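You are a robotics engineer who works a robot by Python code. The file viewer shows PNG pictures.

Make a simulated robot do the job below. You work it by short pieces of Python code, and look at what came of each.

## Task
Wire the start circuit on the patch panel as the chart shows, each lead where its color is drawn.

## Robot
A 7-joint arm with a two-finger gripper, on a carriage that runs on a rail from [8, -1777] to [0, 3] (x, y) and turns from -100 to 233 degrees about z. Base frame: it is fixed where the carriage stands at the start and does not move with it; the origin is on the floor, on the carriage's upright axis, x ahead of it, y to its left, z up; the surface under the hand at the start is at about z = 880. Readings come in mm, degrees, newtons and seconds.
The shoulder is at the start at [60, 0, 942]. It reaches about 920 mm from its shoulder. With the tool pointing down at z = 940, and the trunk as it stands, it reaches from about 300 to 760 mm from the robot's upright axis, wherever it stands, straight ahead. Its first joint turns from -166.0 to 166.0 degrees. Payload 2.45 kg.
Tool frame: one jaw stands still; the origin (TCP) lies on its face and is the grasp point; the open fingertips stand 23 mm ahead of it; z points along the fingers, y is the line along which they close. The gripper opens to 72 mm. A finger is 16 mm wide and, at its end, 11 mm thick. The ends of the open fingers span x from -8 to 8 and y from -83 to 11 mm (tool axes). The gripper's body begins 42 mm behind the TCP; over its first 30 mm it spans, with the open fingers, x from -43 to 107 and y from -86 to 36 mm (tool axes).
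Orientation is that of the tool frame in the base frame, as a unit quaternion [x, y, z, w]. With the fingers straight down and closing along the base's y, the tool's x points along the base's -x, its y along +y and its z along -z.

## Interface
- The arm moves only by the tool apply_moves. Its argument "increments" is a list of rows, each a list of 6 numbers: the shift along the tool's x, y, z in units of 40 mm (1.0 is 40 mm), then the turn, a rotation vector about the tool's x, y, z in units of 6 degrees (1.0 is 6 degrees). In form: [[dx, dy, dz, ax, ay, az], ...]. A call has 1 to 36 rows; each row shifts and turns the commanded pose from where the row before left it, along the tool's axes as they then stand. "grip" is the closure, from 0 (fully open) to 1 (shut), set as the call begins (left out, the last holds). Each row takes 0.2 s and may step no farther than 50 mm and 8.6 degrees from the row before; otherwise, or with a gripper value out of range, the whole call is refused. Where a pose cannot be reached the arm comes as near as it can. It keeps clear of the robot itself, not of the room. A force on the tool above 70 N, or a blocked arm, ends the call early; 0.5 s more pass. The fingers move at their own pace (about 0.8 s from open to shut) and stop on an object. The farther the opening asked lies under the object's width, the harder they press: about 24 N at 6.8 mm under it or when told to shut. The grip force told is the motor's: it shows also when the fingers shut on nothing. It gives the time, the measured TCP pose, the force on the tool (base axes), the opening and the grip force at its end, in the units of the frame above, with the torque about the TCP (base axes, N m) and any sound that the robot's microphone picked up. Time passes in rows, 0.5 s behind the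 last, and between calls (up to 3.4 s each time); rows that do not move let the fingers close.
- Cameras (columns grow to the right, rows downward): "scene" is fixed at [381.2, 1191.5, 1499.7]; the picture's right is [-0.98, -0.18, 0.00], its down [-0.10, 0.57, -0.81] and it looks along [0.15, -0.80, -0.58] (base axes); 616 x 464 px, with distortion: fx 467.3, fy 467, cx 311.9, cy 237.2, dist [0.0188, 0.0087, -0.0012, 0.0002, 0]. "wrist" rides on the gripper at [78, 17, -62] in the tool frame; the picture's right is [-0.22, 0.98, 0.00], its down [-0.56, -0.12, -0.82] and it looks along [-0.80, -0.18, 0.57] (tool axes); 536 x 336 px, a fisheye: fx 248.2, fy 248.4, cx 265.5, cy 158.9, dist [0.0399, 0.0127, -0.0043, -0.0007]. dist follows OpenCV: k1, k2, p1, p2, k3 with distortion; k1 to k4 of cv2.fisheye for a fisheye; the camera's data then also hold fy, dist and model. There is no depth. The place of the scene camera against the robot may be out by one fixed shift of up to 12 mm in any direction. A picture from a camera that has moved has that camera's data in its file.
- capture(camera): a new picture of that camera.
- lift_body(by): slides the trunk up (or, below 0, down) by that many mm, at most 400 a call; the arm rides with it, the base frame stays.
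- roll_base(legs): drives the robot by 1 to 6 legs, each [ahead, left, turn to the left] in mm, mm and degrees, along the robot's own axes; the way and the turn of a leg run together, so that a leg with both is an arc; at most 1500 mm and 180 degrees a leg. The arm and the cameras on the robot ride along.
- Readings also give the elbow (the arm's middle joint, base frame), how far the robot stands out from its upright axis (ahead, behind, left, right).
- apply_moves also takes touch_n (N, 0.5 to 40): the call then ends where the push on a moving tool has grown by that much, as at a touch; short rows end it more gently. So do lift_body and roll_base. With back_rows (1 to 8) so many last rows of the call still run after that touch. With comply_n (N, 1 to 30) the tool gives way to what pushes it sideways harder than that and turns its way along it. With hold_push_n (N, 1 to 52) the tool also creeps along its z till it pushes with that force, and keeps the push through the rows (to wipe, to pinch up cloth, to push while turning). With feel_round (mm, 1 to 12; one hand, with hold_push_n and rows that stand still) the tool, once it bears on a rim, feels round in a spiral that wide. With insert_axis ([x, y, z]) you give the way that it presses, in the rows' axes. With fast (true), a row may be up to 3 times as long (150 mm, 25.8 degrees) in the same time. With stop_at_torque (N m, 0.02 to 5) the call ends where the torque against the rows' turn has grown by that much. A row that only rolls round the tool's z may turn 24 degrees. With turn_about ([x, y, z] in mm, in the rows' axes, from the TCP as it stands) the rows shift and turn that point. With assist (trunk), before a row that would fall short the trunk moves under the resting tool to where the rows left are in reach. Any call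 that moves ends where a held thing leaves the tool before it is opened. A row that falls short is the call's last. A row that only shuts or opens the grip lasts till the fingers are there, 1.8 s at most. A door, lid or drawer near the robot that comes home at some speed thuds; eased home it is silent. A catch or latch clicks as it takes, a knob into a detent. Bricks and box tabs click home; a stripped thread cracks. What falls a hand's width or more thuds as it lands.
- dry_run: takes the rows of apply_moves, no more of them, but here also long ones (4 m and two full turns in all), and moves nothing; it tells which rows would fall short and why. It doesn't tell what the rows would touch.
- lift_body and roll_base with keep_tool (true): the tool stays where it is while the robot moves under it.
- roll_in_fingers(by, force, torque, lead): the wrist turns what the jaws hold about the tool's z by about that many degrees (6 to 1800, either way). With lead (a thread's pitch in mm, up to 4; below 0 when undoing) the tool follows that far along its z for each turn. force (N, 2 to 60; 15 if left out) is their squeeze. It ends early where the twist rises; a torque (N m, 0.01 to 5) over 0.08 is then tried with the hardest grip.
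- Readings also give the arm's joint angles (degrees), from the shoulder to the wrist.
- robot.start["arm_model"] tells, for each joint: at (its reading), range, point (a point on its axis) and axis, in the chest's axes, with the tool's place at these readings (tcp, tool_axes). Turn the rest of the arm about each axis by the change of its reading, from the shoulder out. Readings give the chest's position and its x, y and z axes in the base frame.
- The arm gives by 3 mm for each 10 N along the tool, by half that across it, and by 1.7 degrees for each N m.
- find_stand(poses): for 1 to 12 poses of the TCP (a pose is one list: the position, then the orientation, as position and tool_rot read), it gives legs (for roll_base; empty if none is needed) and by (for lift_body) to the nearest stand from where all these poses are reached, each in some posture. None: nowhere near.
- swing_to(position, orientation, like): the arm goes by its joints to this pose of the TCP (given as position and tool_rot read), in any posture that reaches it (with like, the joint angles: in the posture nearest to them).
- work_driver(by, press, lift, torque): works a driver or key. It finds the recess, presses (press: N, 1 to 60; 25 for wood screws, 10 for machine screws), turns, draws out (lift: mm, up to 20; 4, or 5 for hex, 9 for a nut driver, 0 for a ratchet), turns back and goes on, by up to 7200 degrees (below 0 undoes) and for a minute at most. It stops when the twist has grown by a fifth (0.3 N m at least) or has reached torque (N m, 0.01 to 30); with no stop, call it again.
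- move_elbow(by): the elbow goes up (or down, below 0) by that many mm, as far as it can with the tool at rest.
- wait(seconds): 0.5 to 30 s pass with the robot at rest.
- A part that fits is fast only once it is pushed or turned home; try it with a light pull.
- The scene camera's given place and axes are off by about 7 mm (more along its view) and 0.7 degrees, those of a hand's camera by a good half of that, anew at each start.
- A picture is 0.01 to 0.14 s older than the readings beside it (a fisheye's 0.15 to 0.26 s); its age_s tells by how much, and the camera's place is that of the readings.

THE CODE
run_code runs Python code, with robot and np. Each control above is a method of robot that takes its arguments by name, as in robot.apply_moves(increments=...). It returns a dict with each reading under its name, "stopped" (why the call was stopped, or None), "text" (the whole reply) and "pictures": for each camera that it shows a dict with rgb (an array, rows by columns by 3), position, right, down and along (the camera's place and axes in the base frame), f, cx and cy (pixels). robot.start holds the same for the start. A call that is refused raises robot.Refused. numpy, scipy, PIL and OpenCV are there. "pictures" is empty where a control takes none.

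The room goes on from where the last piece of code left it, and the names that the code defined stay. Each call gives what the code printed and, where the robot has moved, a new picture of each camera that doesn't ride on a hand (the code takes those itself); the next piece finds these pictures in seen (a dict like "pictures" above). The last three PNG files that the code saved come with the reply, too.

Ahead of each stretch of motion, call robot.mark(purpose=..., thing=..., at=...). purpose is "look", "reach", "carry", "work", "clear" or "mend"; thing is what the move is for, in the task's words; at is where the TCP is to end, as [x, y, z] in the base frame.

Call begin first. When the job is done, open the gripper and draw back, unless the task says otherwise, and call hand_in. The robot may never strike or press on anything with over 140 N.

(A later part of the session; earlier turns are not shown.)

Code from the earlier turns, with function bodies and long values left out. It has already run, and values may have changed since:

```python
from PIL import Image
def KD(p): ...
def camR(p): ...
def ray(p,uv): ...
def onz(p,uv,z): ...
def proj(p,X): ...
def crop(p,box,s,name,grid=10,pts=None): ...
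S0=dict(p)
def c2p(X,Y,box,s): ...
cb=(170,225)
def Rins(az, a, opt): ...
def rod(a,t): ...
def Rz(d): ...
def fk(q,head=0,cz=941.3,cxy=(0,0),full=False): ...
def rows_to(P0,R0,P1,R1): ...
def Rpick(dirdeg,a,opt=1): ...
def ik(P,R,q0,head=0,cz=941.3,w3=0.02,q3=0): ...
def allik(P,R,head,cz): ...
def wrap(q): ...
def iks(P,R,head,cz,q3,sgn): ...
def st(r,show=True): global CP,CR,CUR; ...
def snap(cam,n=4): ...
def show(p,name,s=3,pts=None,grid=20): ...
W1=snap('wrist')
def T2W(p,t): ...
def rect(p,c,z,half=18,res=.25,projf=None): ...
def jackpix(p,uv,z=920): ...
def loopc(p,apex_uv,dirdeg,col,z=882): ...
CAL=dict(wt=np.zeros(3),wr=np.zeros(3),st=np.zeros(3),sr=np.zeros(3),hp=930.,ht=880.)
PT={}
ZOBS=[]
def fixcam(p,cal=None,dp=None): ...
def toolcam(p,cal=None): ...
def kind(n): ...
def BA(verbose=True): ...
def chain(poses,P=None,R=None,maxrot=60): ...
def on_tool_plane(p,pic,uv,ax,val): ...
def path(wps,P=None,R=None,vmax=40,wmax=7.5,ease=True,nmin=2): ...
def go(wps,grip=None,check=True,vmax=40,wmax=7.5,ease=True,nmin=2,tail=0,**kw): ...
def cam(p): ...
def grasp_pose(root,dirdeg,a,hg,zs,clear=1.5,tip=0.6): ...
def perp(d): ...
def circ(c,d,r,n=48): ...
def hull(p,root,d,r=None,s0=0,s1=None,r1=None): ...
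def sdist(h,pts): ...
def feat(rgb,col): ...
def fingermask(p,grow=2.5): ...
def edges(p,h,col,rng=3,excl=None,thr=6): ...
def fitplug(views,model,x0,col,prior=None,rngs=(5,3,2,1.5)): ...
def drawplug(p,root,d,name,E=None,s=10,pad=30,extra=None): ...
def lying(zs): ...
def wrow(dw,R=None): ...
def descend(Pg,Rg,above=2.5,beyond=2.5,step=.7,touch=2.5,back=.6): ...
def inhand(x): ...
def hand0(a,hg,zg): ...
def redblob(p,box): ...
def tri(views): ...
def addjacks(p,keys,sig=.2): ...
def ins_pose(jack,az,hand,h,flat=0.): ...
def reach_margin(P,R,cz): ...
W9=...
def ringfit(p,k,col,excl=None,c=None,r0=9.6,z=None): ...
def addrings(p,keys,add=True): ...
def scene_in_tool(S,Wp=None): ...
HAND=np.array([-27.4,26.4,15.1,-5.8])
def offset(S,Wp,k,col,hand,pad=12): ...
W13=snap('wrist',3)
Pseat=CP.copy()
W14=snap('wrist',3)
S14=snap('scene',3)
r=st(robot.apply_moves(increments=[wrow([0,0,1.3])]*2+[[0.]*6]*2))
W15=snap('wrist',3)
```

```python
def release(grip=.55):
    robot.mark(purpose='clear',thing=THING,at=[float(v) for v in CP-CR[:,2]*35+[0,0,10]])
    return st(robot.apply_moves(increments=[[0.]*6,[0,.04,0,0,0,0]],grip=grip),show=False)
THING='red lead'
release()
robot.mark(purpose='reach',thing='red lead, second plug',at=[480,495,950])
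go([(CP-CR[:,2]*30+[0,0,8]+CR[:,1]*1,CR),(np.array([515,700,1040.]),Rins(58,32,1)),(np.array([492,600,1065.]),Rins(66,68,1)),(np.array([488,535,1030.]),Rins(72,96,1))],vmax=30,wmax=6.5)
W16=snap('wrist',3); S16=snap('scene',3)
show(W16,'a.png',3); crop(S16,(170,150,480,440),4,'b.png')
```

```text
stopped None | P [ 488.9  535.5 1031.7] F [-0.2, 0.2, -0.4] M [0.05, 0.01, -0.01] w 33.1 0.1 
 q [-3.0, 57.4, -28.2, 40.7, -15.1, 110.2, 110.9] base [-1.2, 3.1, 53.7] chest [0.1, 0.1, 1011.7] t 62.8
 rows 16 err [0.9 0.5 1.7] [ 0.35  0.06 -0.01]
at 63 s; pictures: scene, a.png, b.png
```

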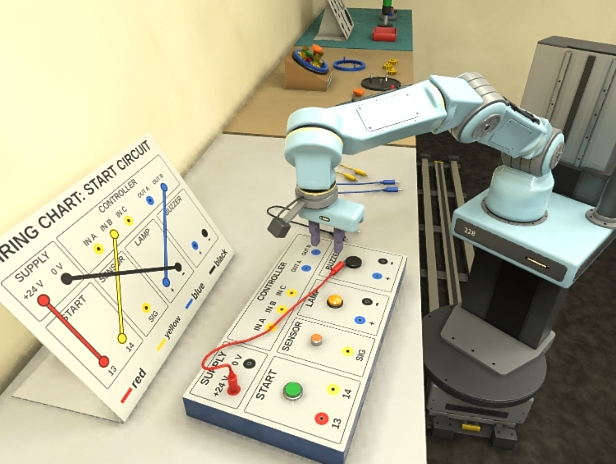

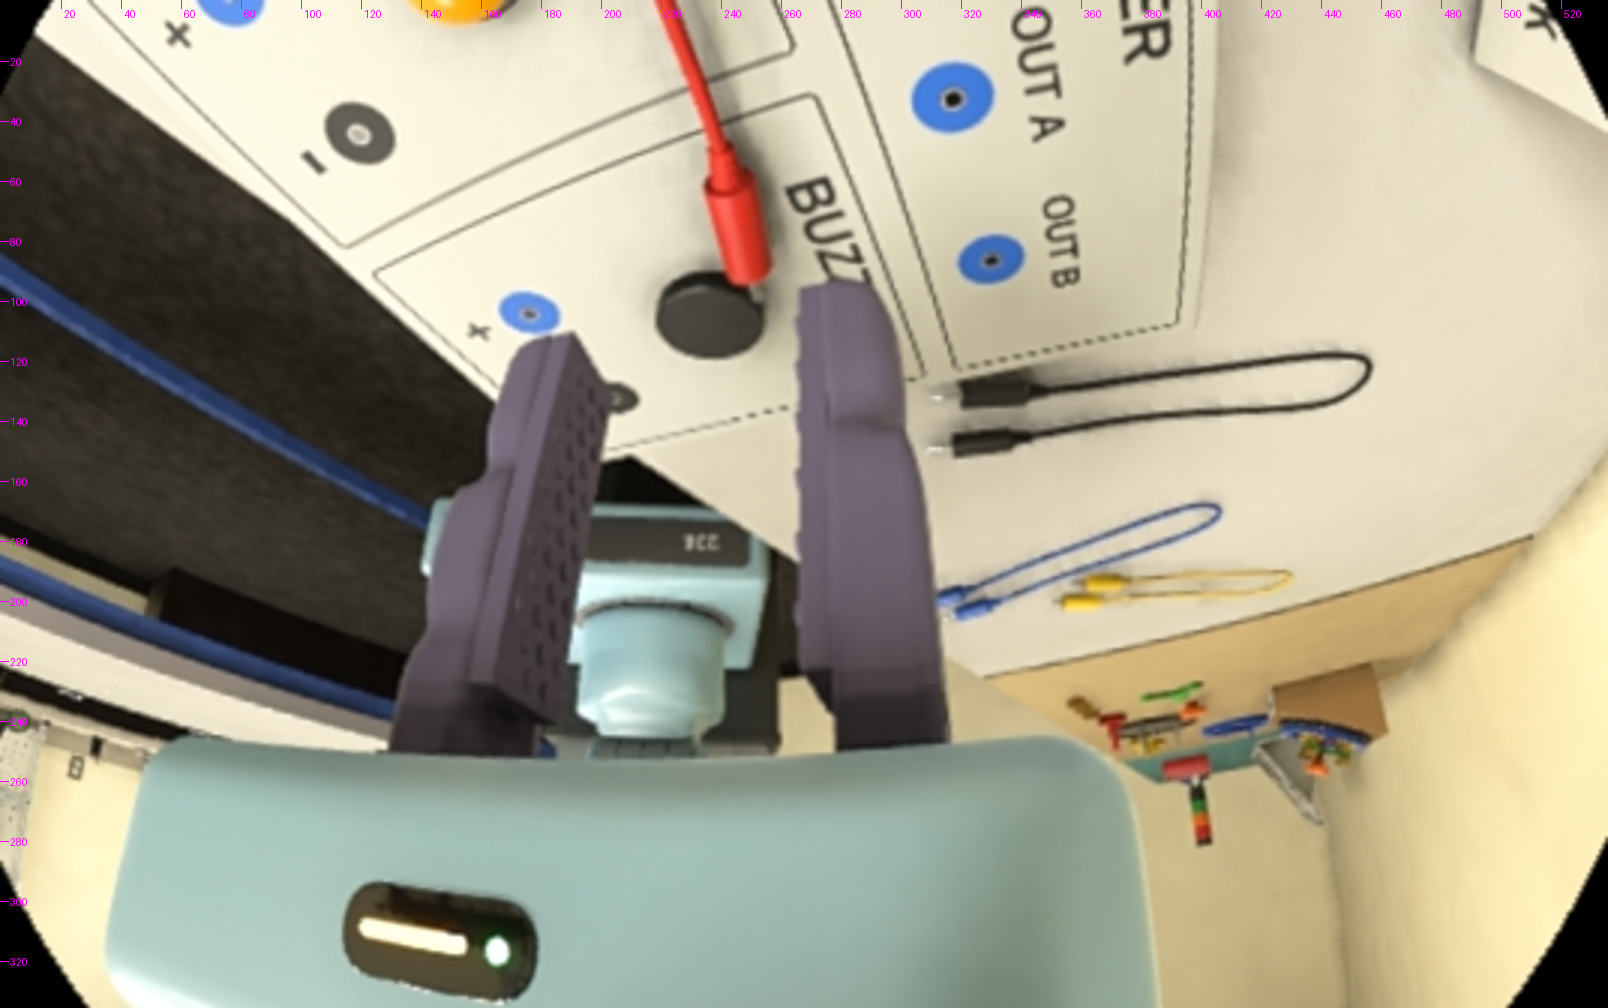

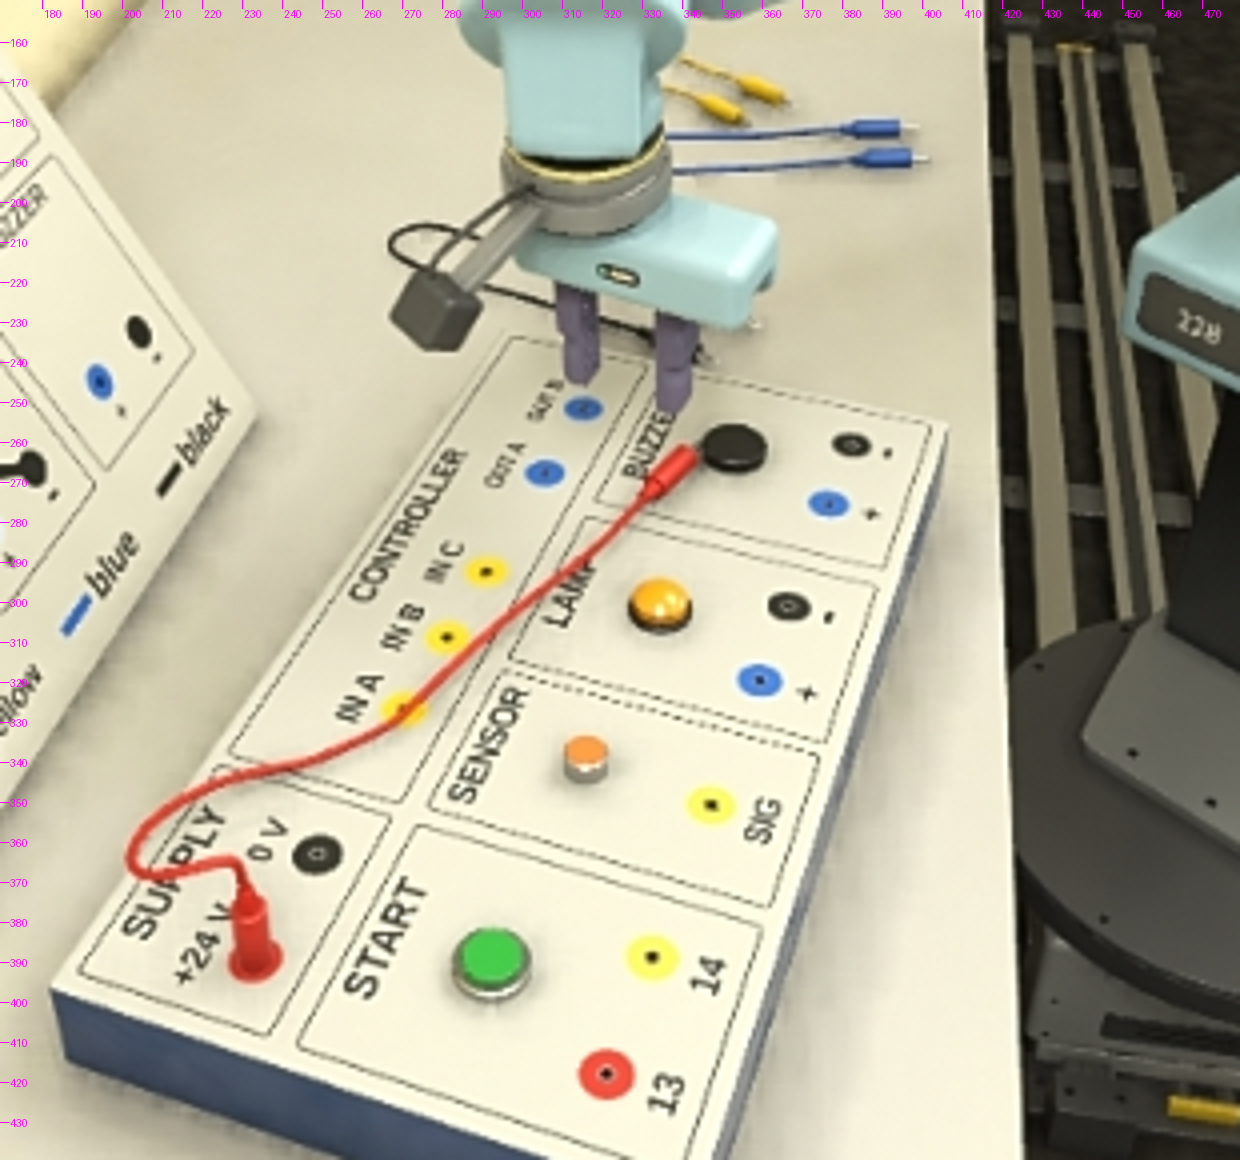

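```python
ZOBS.append(('hp',929.3,.5))
addrings(W16,['OUTA','OUTB','L-','B+'])
BA(False); HP=CAL['hp']; print(CAL,W16['dp'])
def guess(p,uv_root,uv_end,zs):
    a=onz(cam(p),uv_root,zs+6); b=onz(cam(p),uv_end,zs+6); d=a-b; return [a[0],a[1],np.degrees(np.arctan2(d[1],d[0]))]
x0=guess(W16,c2p(748,270,(0,0),3),c2p(720,150,(0,0),3),HP); print(x0)
mdl=lying(HP)
x,E=fitplug([(cam(W16),fingermask(W16))],mdl,x0,'red')
drawplug(cam(W16),*mdl(x),'a.png',E[0]); drawplug(cam(S16),*mdl(x),'b.png',pad=15)
CTRL={k:onz(cam(S0),c2p(*q,cb,6),HP+h) for k,(q,h) in {'start':((738,985),10),'sensor':((879,677),14),'lamp':((990,468),3),'buzz':((1101,218),8)}.items()}; print(CTRL)
print(tri([(cam(S0),c2p(1101,218,cb,6)),(cam(W16),c2p(711,322,(0,0),3))]),tri([(cam(S0),c2p(738,985,cb,6)),(cam(W9),c2p(760,517,(0,0),3))]),tri([(cam(S0),c2p(879,677,cb,6)),(cam(W1),c2p(1040,433,(0,0),3))]),tri([(cam(S0),c2p(990,445,cb,6)),(cam(W1),c2p(972,350,(0,0),3))]))
Pg,Rg,zg=grasp_pose(x,x[2],22,23,HP); print(Pg,reach_margin(Pg,Rg,1011),reach_margin(Pg+[0,0,22],Rg,1011),Rg.T@(CTRL['buzz']-Pg))
```

```text
OUTA [-1.23 -3.1 ] r 9.19 77
OUTB [-1.47 -3.34] r 9.01 58
L- [-1.69 -2.41] r 9.31 68
B+ [-2.02 -2.9 ] r 8.97 43
{'wt': array([-4.79, -1.82,  5.83]), 'wr': array([-0.05,  0.2 ,  0.01]), 'st': array([ 6.98,  4.55, -3.69]), 'sr': array([-0.3 ,  0.3 , -0.54]), 'hp': np.float64(929.7316272176574), 'ht': np.float64(880.153959253054)} [ 0.64  1.38 -0.58  0.12 -0.04  0.03]
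[np.float64(448.19791681820686), np.float64(490.2728589254846), np.float64(-114.07465995517448)]
fit [ 448.6   490.47 -114.32] r 5.86 sd [0.12 0.17 0.3  0.04] n [84] rms px 0.33
{'start': array([482.71, 790.3 , 939.73]), 'sensor': array([465.19, 693.1 , 943.73]), 'lamp': array([448.14, 597.71, 932.73]), 'buzz': array([427.72, 481.  , 937.73])}
[427.83 478.88 936.09] [483.26 788.68 937.46] [465.95 689.3  939.67] [448.72 593.36 937.59]
[468.06 515.3  954.65] 23.762452703535587 19.961691055368647 [-38.05 -22.63  33.62]
at 63 s; pictures: a.png, b.png
```

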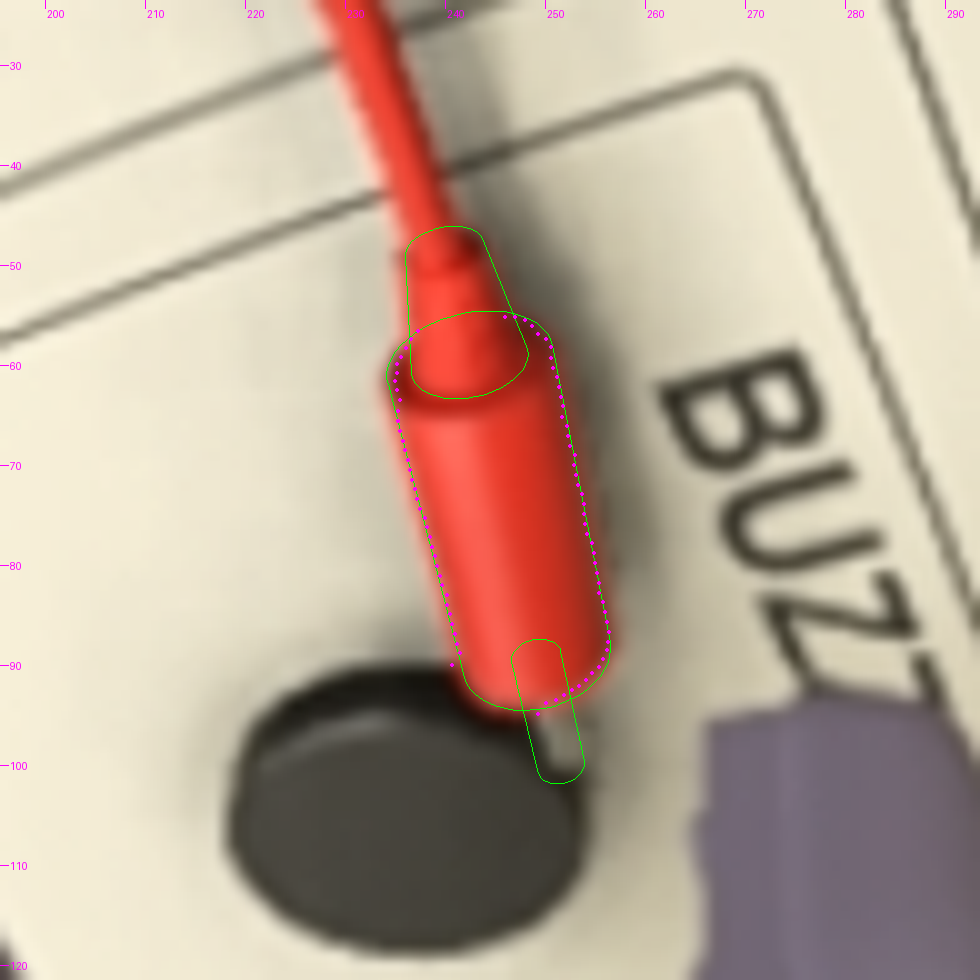

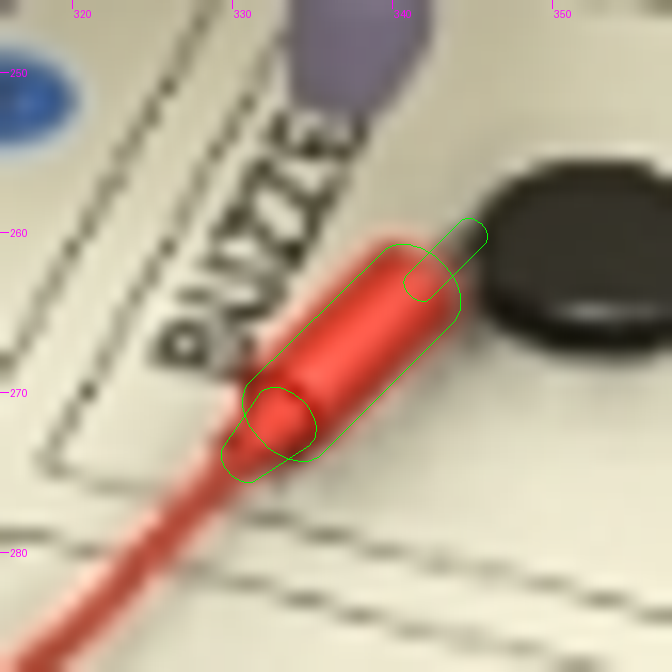

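```python
A_,HG_=22,23; XP=x.copy()
robot.mark(purpose='reach',thing='red lead, second plug',at=[float(v) for v in Pg])
go([(Pg+[0,0,20],Rg)],grip=.66,vmax=20,wmax=4)
W17=snap('wrist',3)
XP,E=fitplug([(cam(W17),fingermask(W17))],lying(HP),XP,'red'); drawplug(cam(W17),*lying(HP)(XP),'a.png',E[0])
print('cam in tool',CR.T@(W17['position']-CP))
```

```text
stopped None | P [468.4 513.8 972.8] F [-0.2, 0.1, 0.9] M [0.04, 0.0, -0.02] w 24.6 0.0 
 q [-4.7, 64.2, -31.4, 39.9, -25.9, 125.2, 108.6] base [-1.2, 3.1, 53.7] chest [0.3, 0.3, 1011.7] t 64.4
 rows 6 err [ 0.34 -1.5  -1.85] [-0.16 -0.26  0.17]
fit [ 448.56  489.54 -115.47] r 5.96 sd [0.1  0.12 0.26 0.03] n [97] rms px 0.4
cam in tool [ 77.21  18.04 -62.54]
at 64 s; pictures: scene, a.png
```

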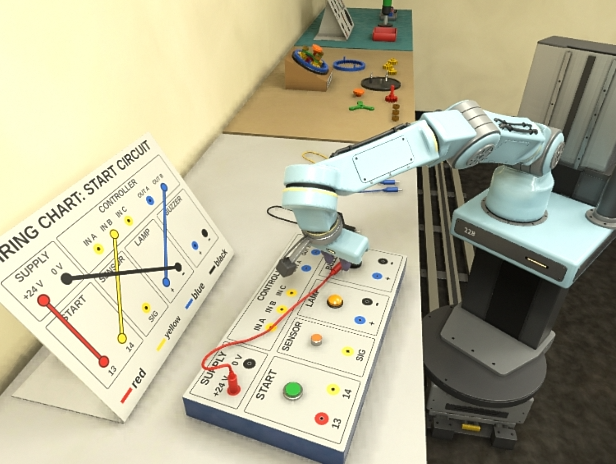

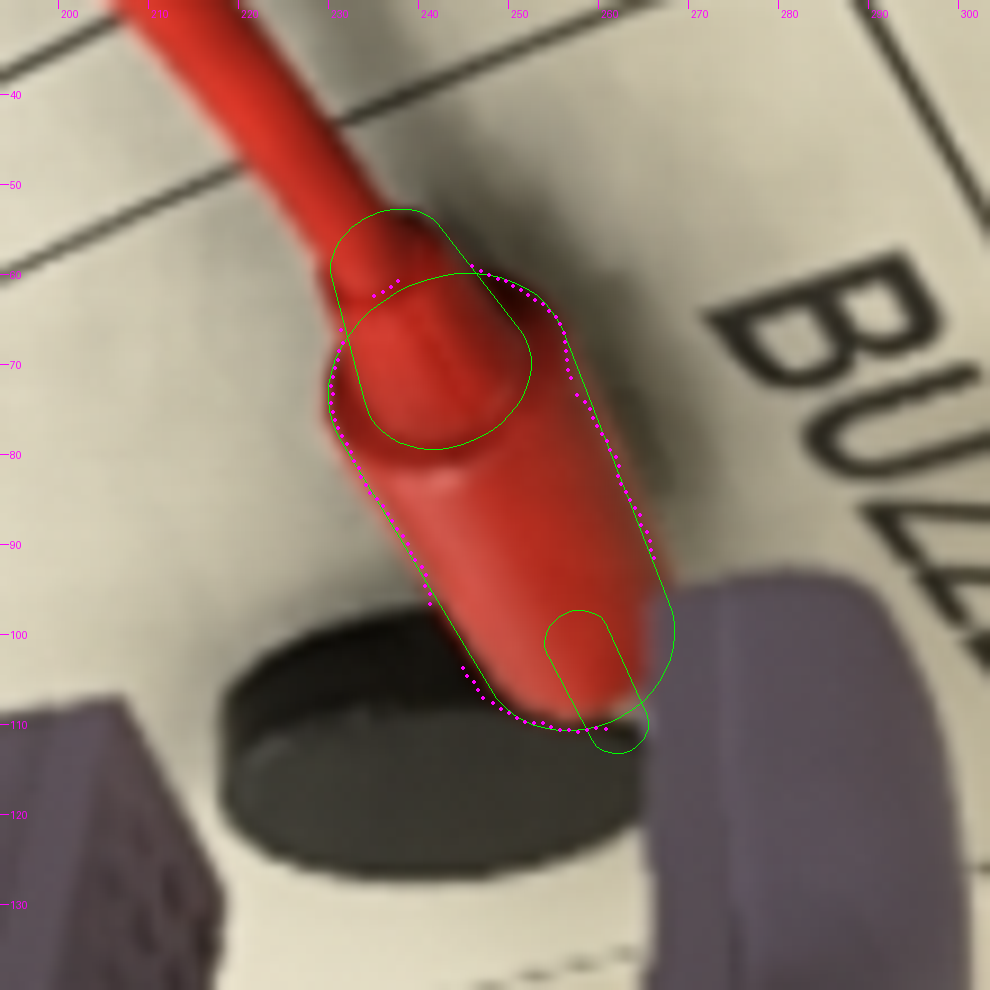

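```python
def grab(XP,a,hg,zs,col,clear=1.3):
    Pg,Rg,zg=grasp_pose(XP,XP[2],a,hg,zs,clear=clear)
    r=descend(Pg,Rg,beyond=3.5)
    if not r['stopped'] or abs(CP[2]-Pg[2])>3.5: print('unexpected height'); return None
    st(robot.apply_moves(increments=[wrow([0,0,.5]),[0.]*6,[0.]*6],grip=1.0))
    Wp=snap('wrist',3); h0=hand0(a,hg,zg); print('planned',np.array(h0))
    x,E=fitplug([(toolcam(Wp),fingermask(Wp,1.5))],inhand,h0,col,prior=[1,1,1.5,.3]); drawplug(toolcam(Wp),*inhand(x),'a.png',E[0]); return x
XP[1]+=.4; XP[2]=-115
HAND=grab(XP,A_,HG_,HP,'red')
```

```text
stopped stopped in row 10: the force on the tool changed by as much as was asked; the commanded pose now lies on the row's line, as far along as the tool got | P [467.1 515.8 954.6] F [0.3, -0.6, 0.0] M [0.0, 0.01, 0.0] w 24.6 0.0 
 q [-4.9, 65.2, -31.1, 41.0, -23.9, 122.8, 110.6] base [-1.2, 3.1, 53.7] chest [0.3, 0.3, 1011.6] t 66.8
  rel [-1.03  1.17 -0.05]
stopped None | P [469.5 515.5 954.6] F [0.1, 0.3, 0.2] M [0.03, -0.02, 0.01] w 11.6 23.7 
 q [-4.7, 65.4, -31.1, 40.5, -24.1, 123.1, 110.4] base [-1.2, 3.1, 53.7] chest [0.3, 0.3, 1011.6] t 68.0
planned [-21.33  29.02  22.    -5.7 ]
fit [-20.69  28.65  26.32  -6.5 ] r 7.12 sd [0.87 0.81 0.72 0.28 0.13] n [31] rms px 0.15
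at 68 s; pictures: scene, a.png
```

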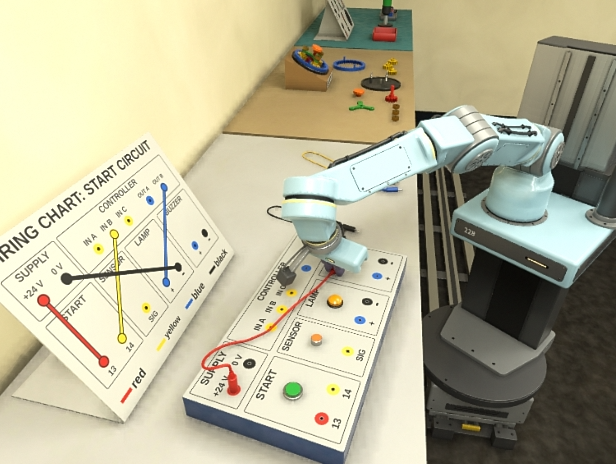

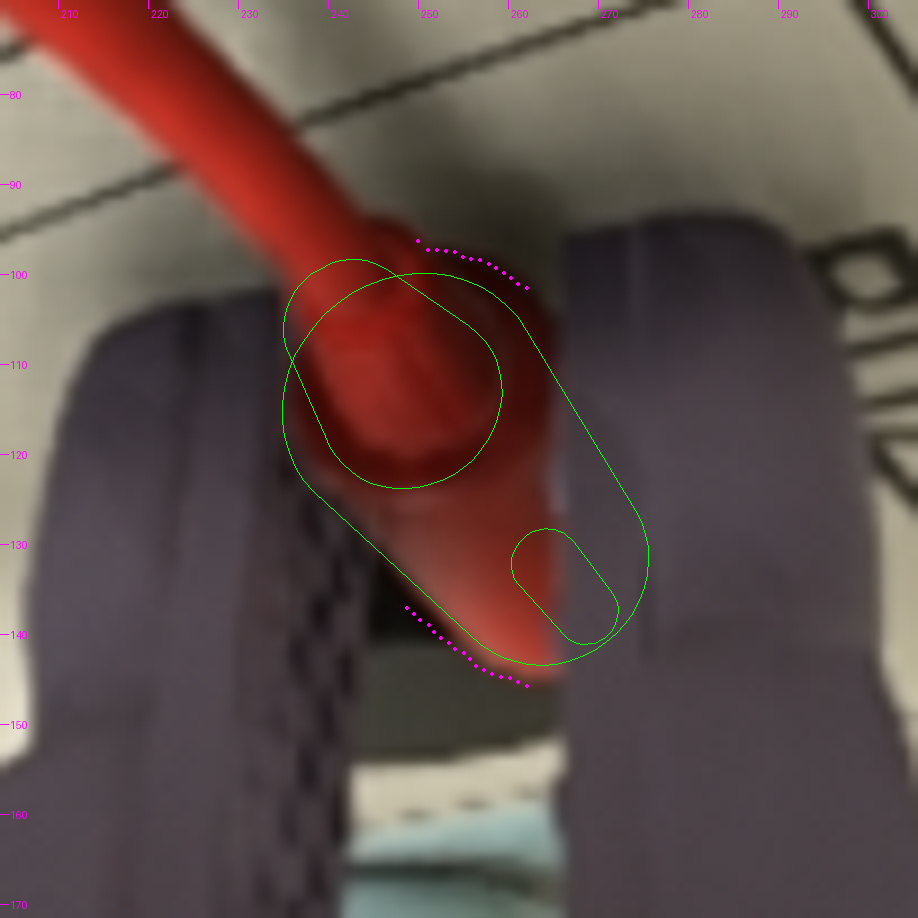

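```python
HAND=np.array([-21.33,29.02,22,-5.8])
Pi,Ri=ins_pose(PT['13'],63,HAND,0); print(Pi)
robot.mark(purpose='carry',thing='red lead to 13',at=[float(v) for v in Pi+[0,0,19]])
go([(CP+[0,4,30],CR),(np.array([468,565,1095.]),Rins(64,88,1)),(np.array([452,700,1200.]),Rins(63,48,1)),(np.array([438,800,1150.]),Rins(63,25,1))],vmax=26,wmax=6)
for i in range(2): W18=snap('wrist',2); S18=snap('scene',2)
show(W18,'a.png',3); crop(S18,(170,170,480,464),4,'b.png')
```

```text
[433.18 803.01 960.38]
stopped None | P [ 439.8  800.6 1149.8] F [0.3, 0.1, 0.6] M [-0.01, -0.02, -0.02] w 11.6 23.8 
 q [-13.9, 58.1, -21.0, 34.8, 26.1, 28.4, 155.4] base [-1.2, 3.1, 53.7] chest [0.3, 0.3, 1011.7] t 72.3
 rows 19 err [ 1.8  0.6 -0.2] [ 0.09 -0.28 -0.32]
at 73 s; pictures: scene, a.png, b.png
```

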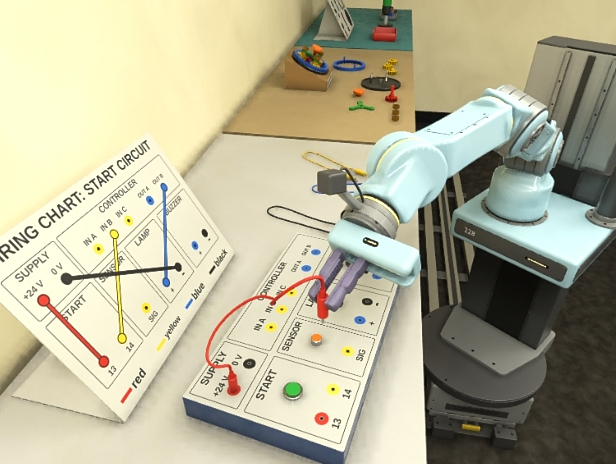

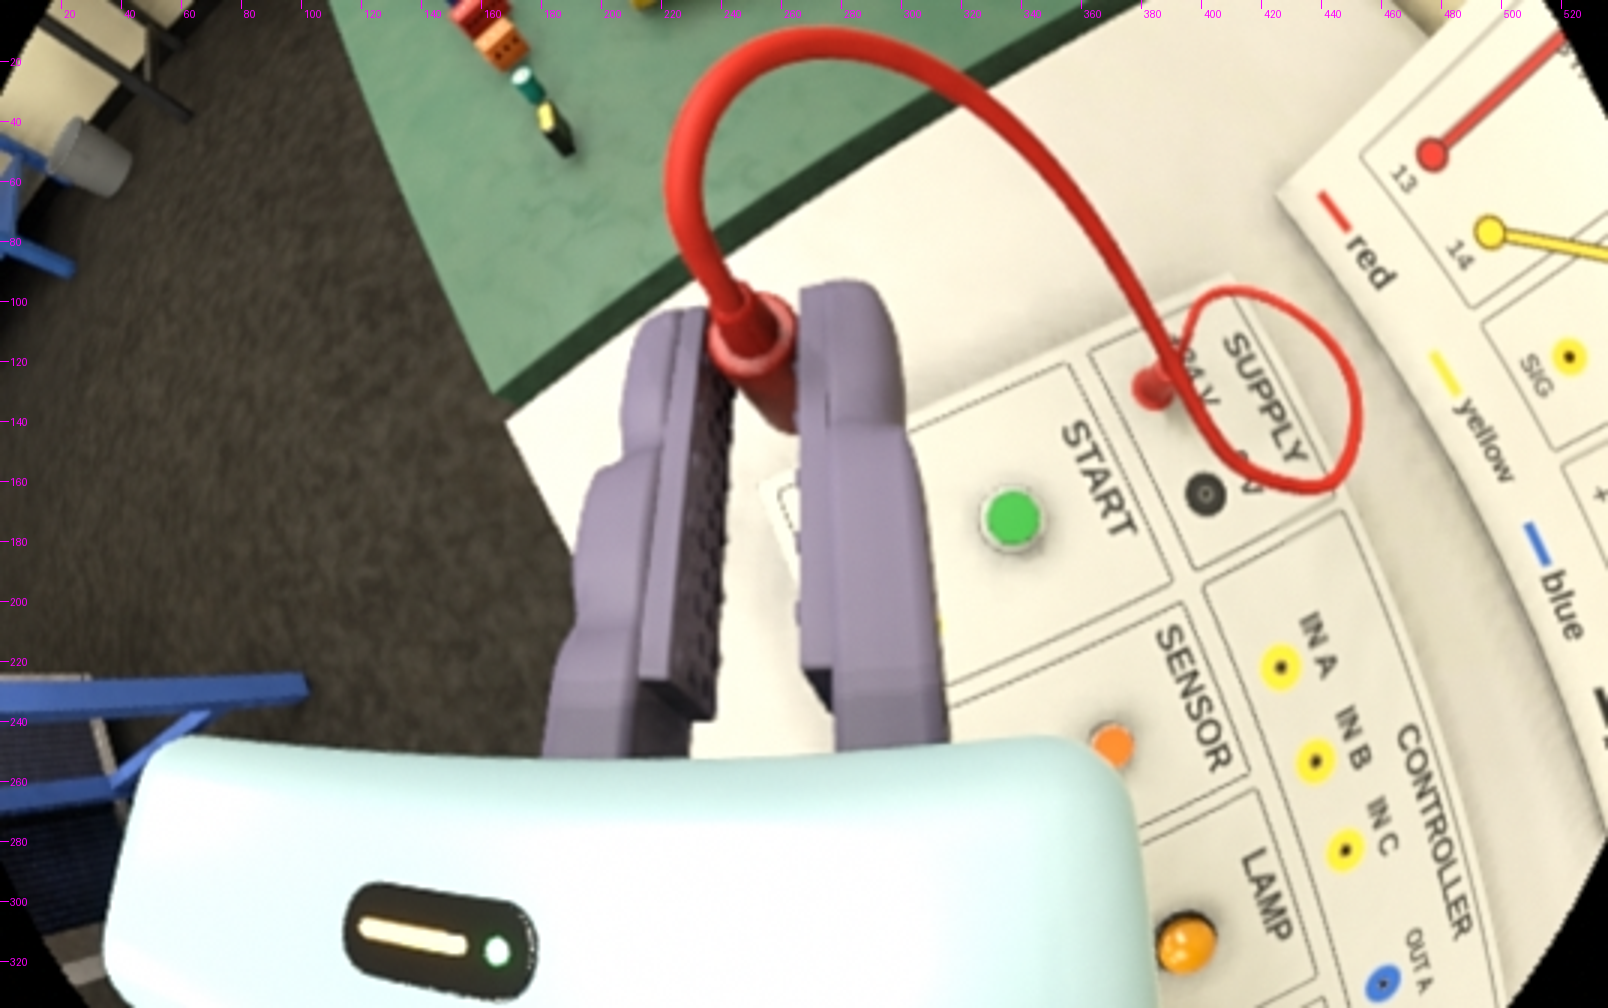

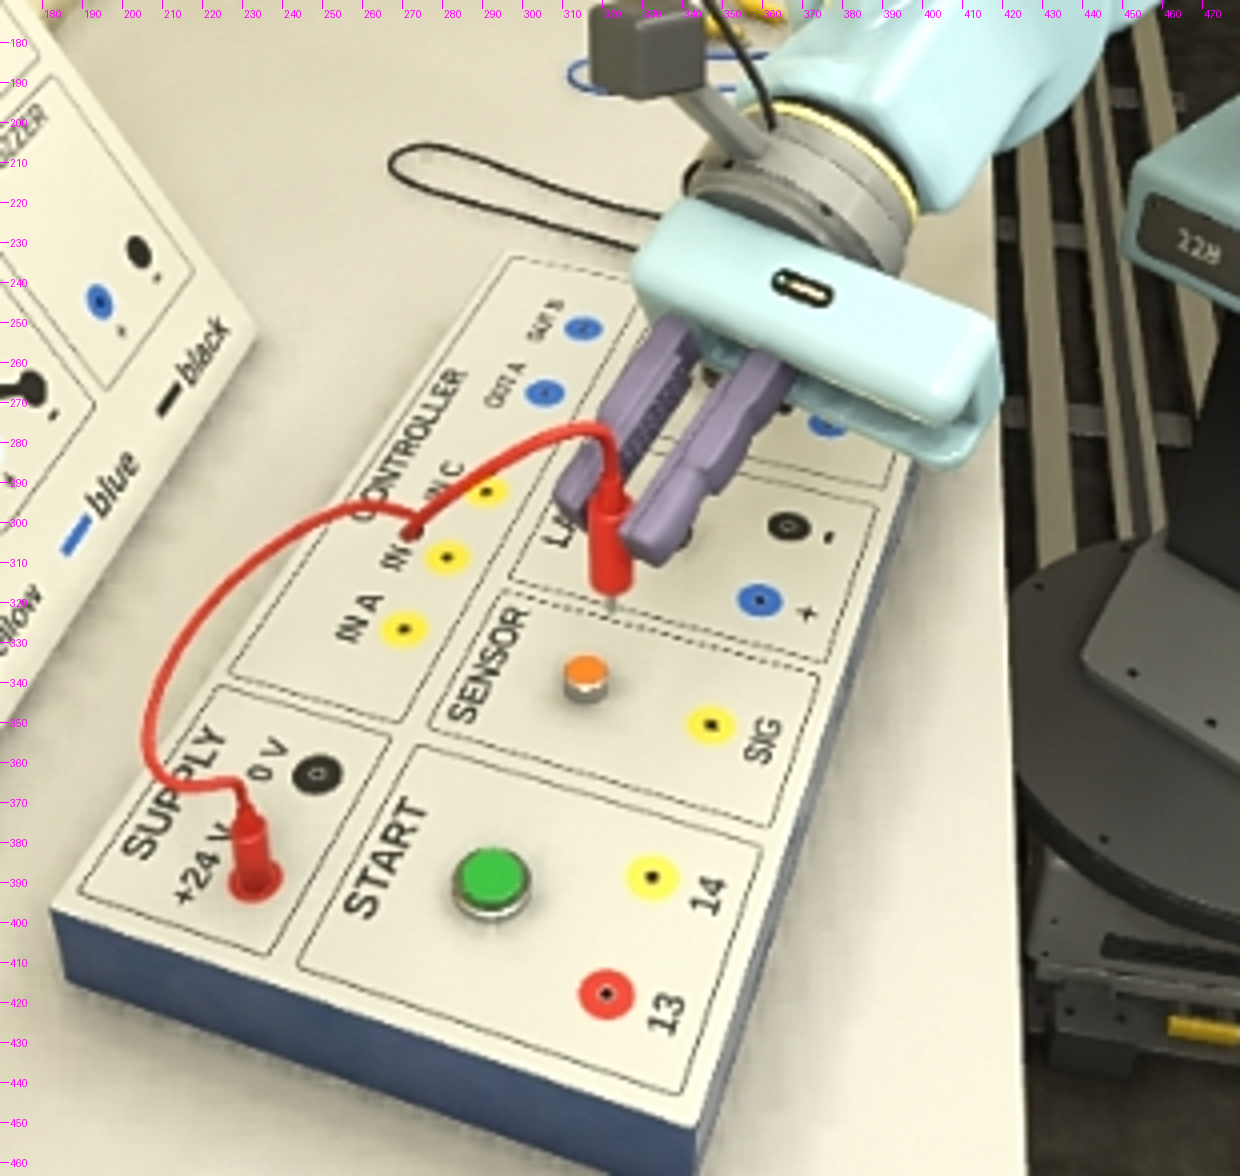

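```python
x,E=fitplug([(toolcam(W18),fingermask(W18,1.5))],inhand,HAND,'red',prior=[1,1,1.5,.3]); HAND=x
wps=[(np.array([362,868,1115.]),Rins(68,20,1)),(np.array([265,912,1045.]),Rins(74,16,1))]
print([reach_margin(*w,1011) for w in wps])
go(wps,vmax=24,wmax=4)
for i in range(2): W19=snap('wrist',2); S19=snap('scene',2)
show(W19,'a.png',3); crop(S19,(170,200,520,464),4,'b.png')
```

```text
fit [-21.26  28.76  22.83  -6.01] r 5.99 sd [0.63 0.58 0.52 0.2  0.07] n [34] rms px 0.05
[np.float64(3.2427290820284043), np.float64(10.01575835949268)]
stopped None | P [ 261.4  910.  1049.3] F [0.9, -0.1, -0.3] M [0.02, 0.04, -0.06] w 11.6 23.8 
 q [-25.6, 69.0, -13.5, 32.5, 32.3, 6.8, 156.8] base [-1.2, 3.1, 53.7] chest [0.4, 0.2, 1011.6] t 75.6
 rows 12 err [-3.6 -2.   4.3] [-0.1   0.3  -0.18]
at 76 s; pictures: scene, a.png, b.png
```

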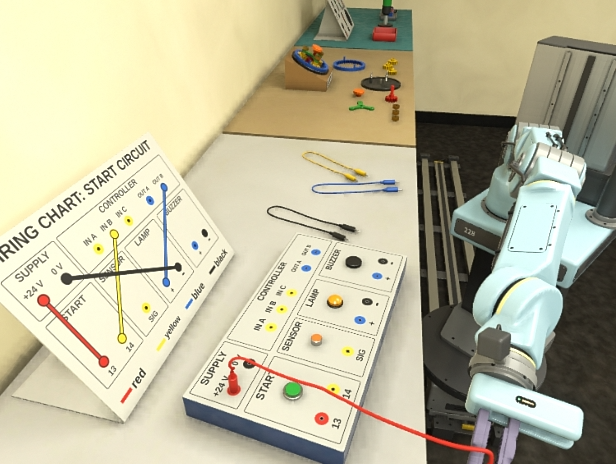

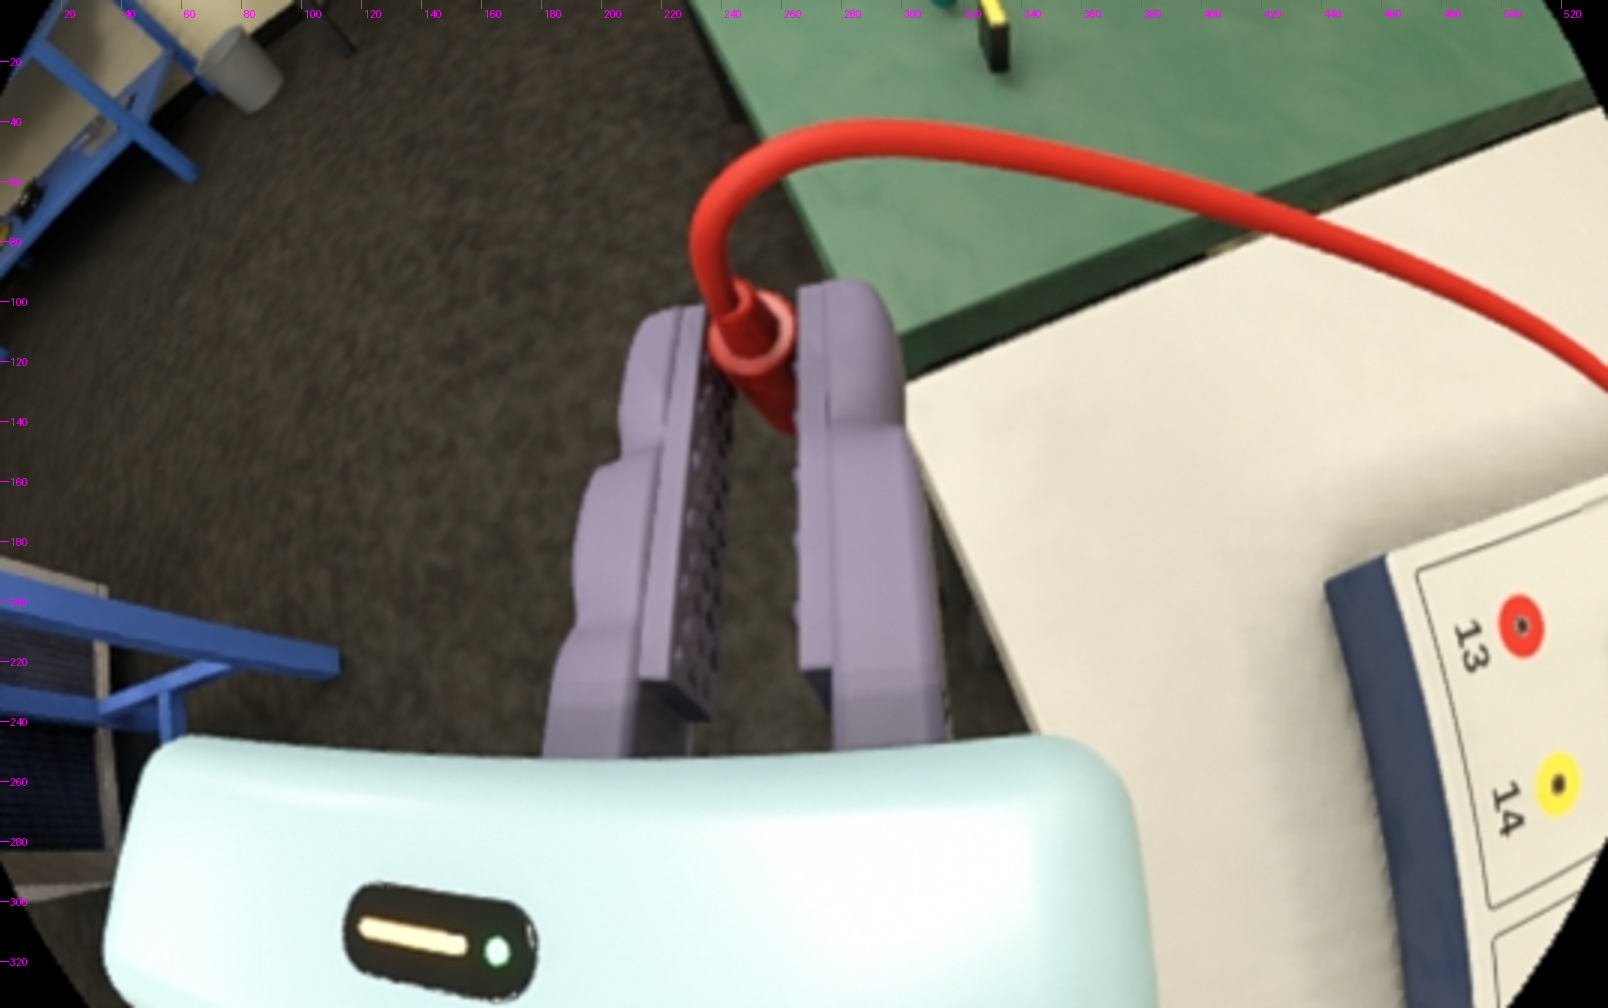

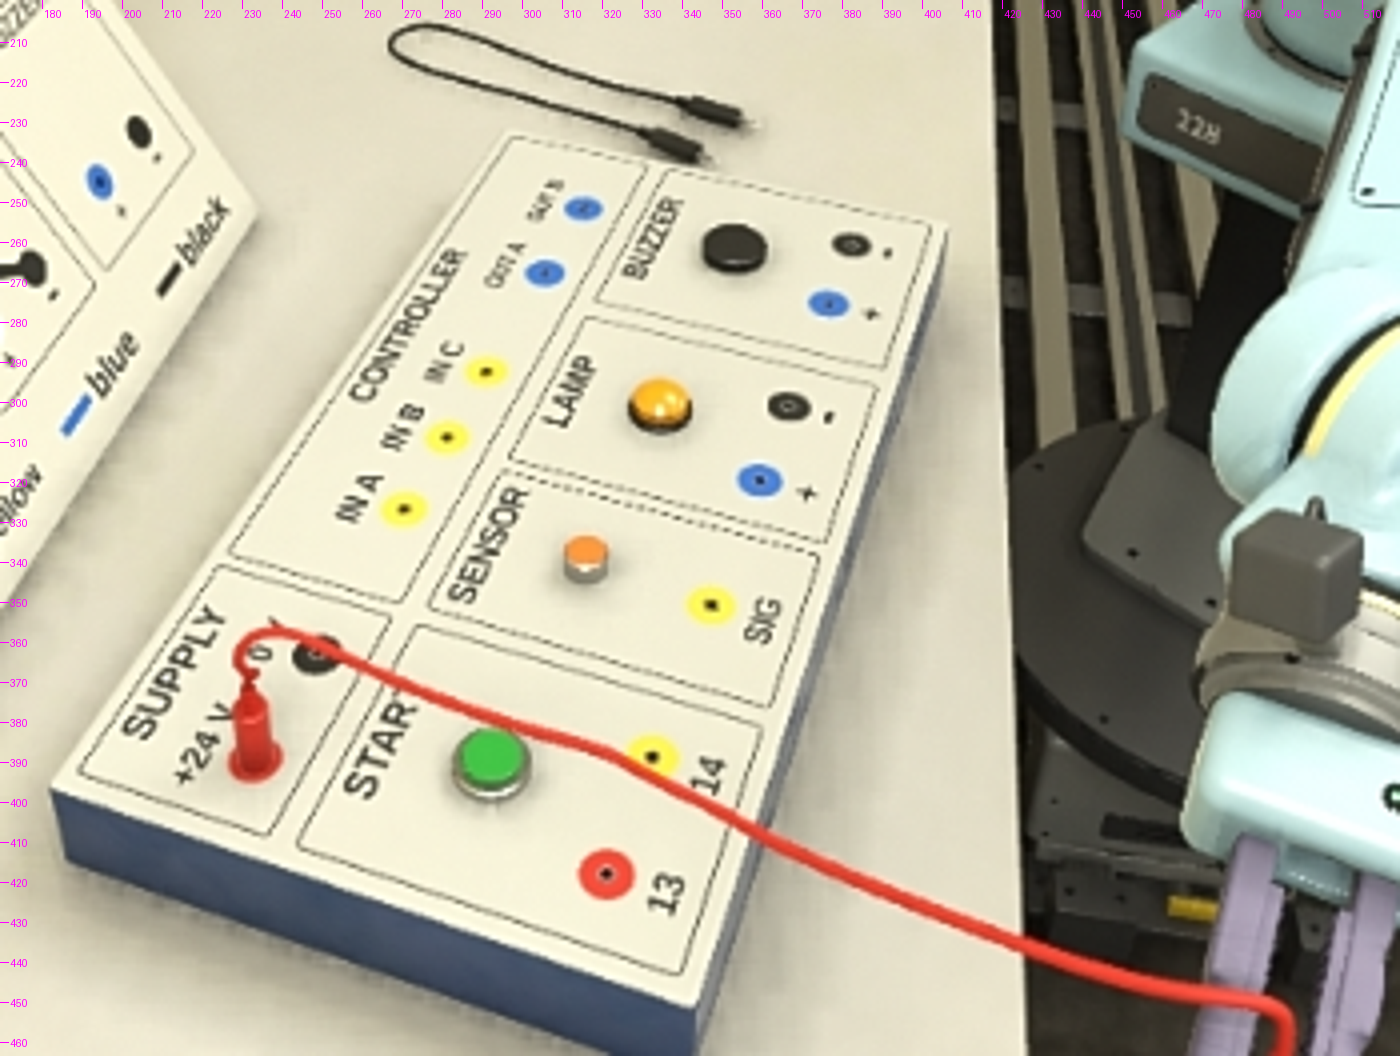

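```python
Pi,Ri=ins_pose(PT['13'],82,HAND,0); print(Pi)
wps=[(np.array([325,890,1012.]),Rins(81,18,1)),(Pi+[-32,28,36],Rins(84,21,1))]
print([reach_margin(*w,1011) for w in wps])
go(wps,vmax=20,wmax=4)
for i in range(2): W20=snap('wrist',3); S20=snap('scene',3)
show(W20,'a.png',3); crop(S20,(170,200,520,464),4,'b.png')
```

```text
[440.01 803.58 960.49]
[np.float64(11.180400771316386), np.float64(22.546716564480107)]
stopped None | P [408.9 831.7 994.8] F [-0.3, 0.0, 0.1] M [0.01, -0.03, 0.01] w 11.6 23.8 
 q [3.8, 71.5, 35.6, 40.1, 22.2, 14.7, 111.8] base [-1.2, 3.1, 53.7] chest [0.3, 0.3, 1011.6] t 78.3
 rows 11 err [ 0.89  0.12 -1.69] [ 0.35 -0.25  0.33]
at 78 s; pictures: scene, a.png, b.png
```

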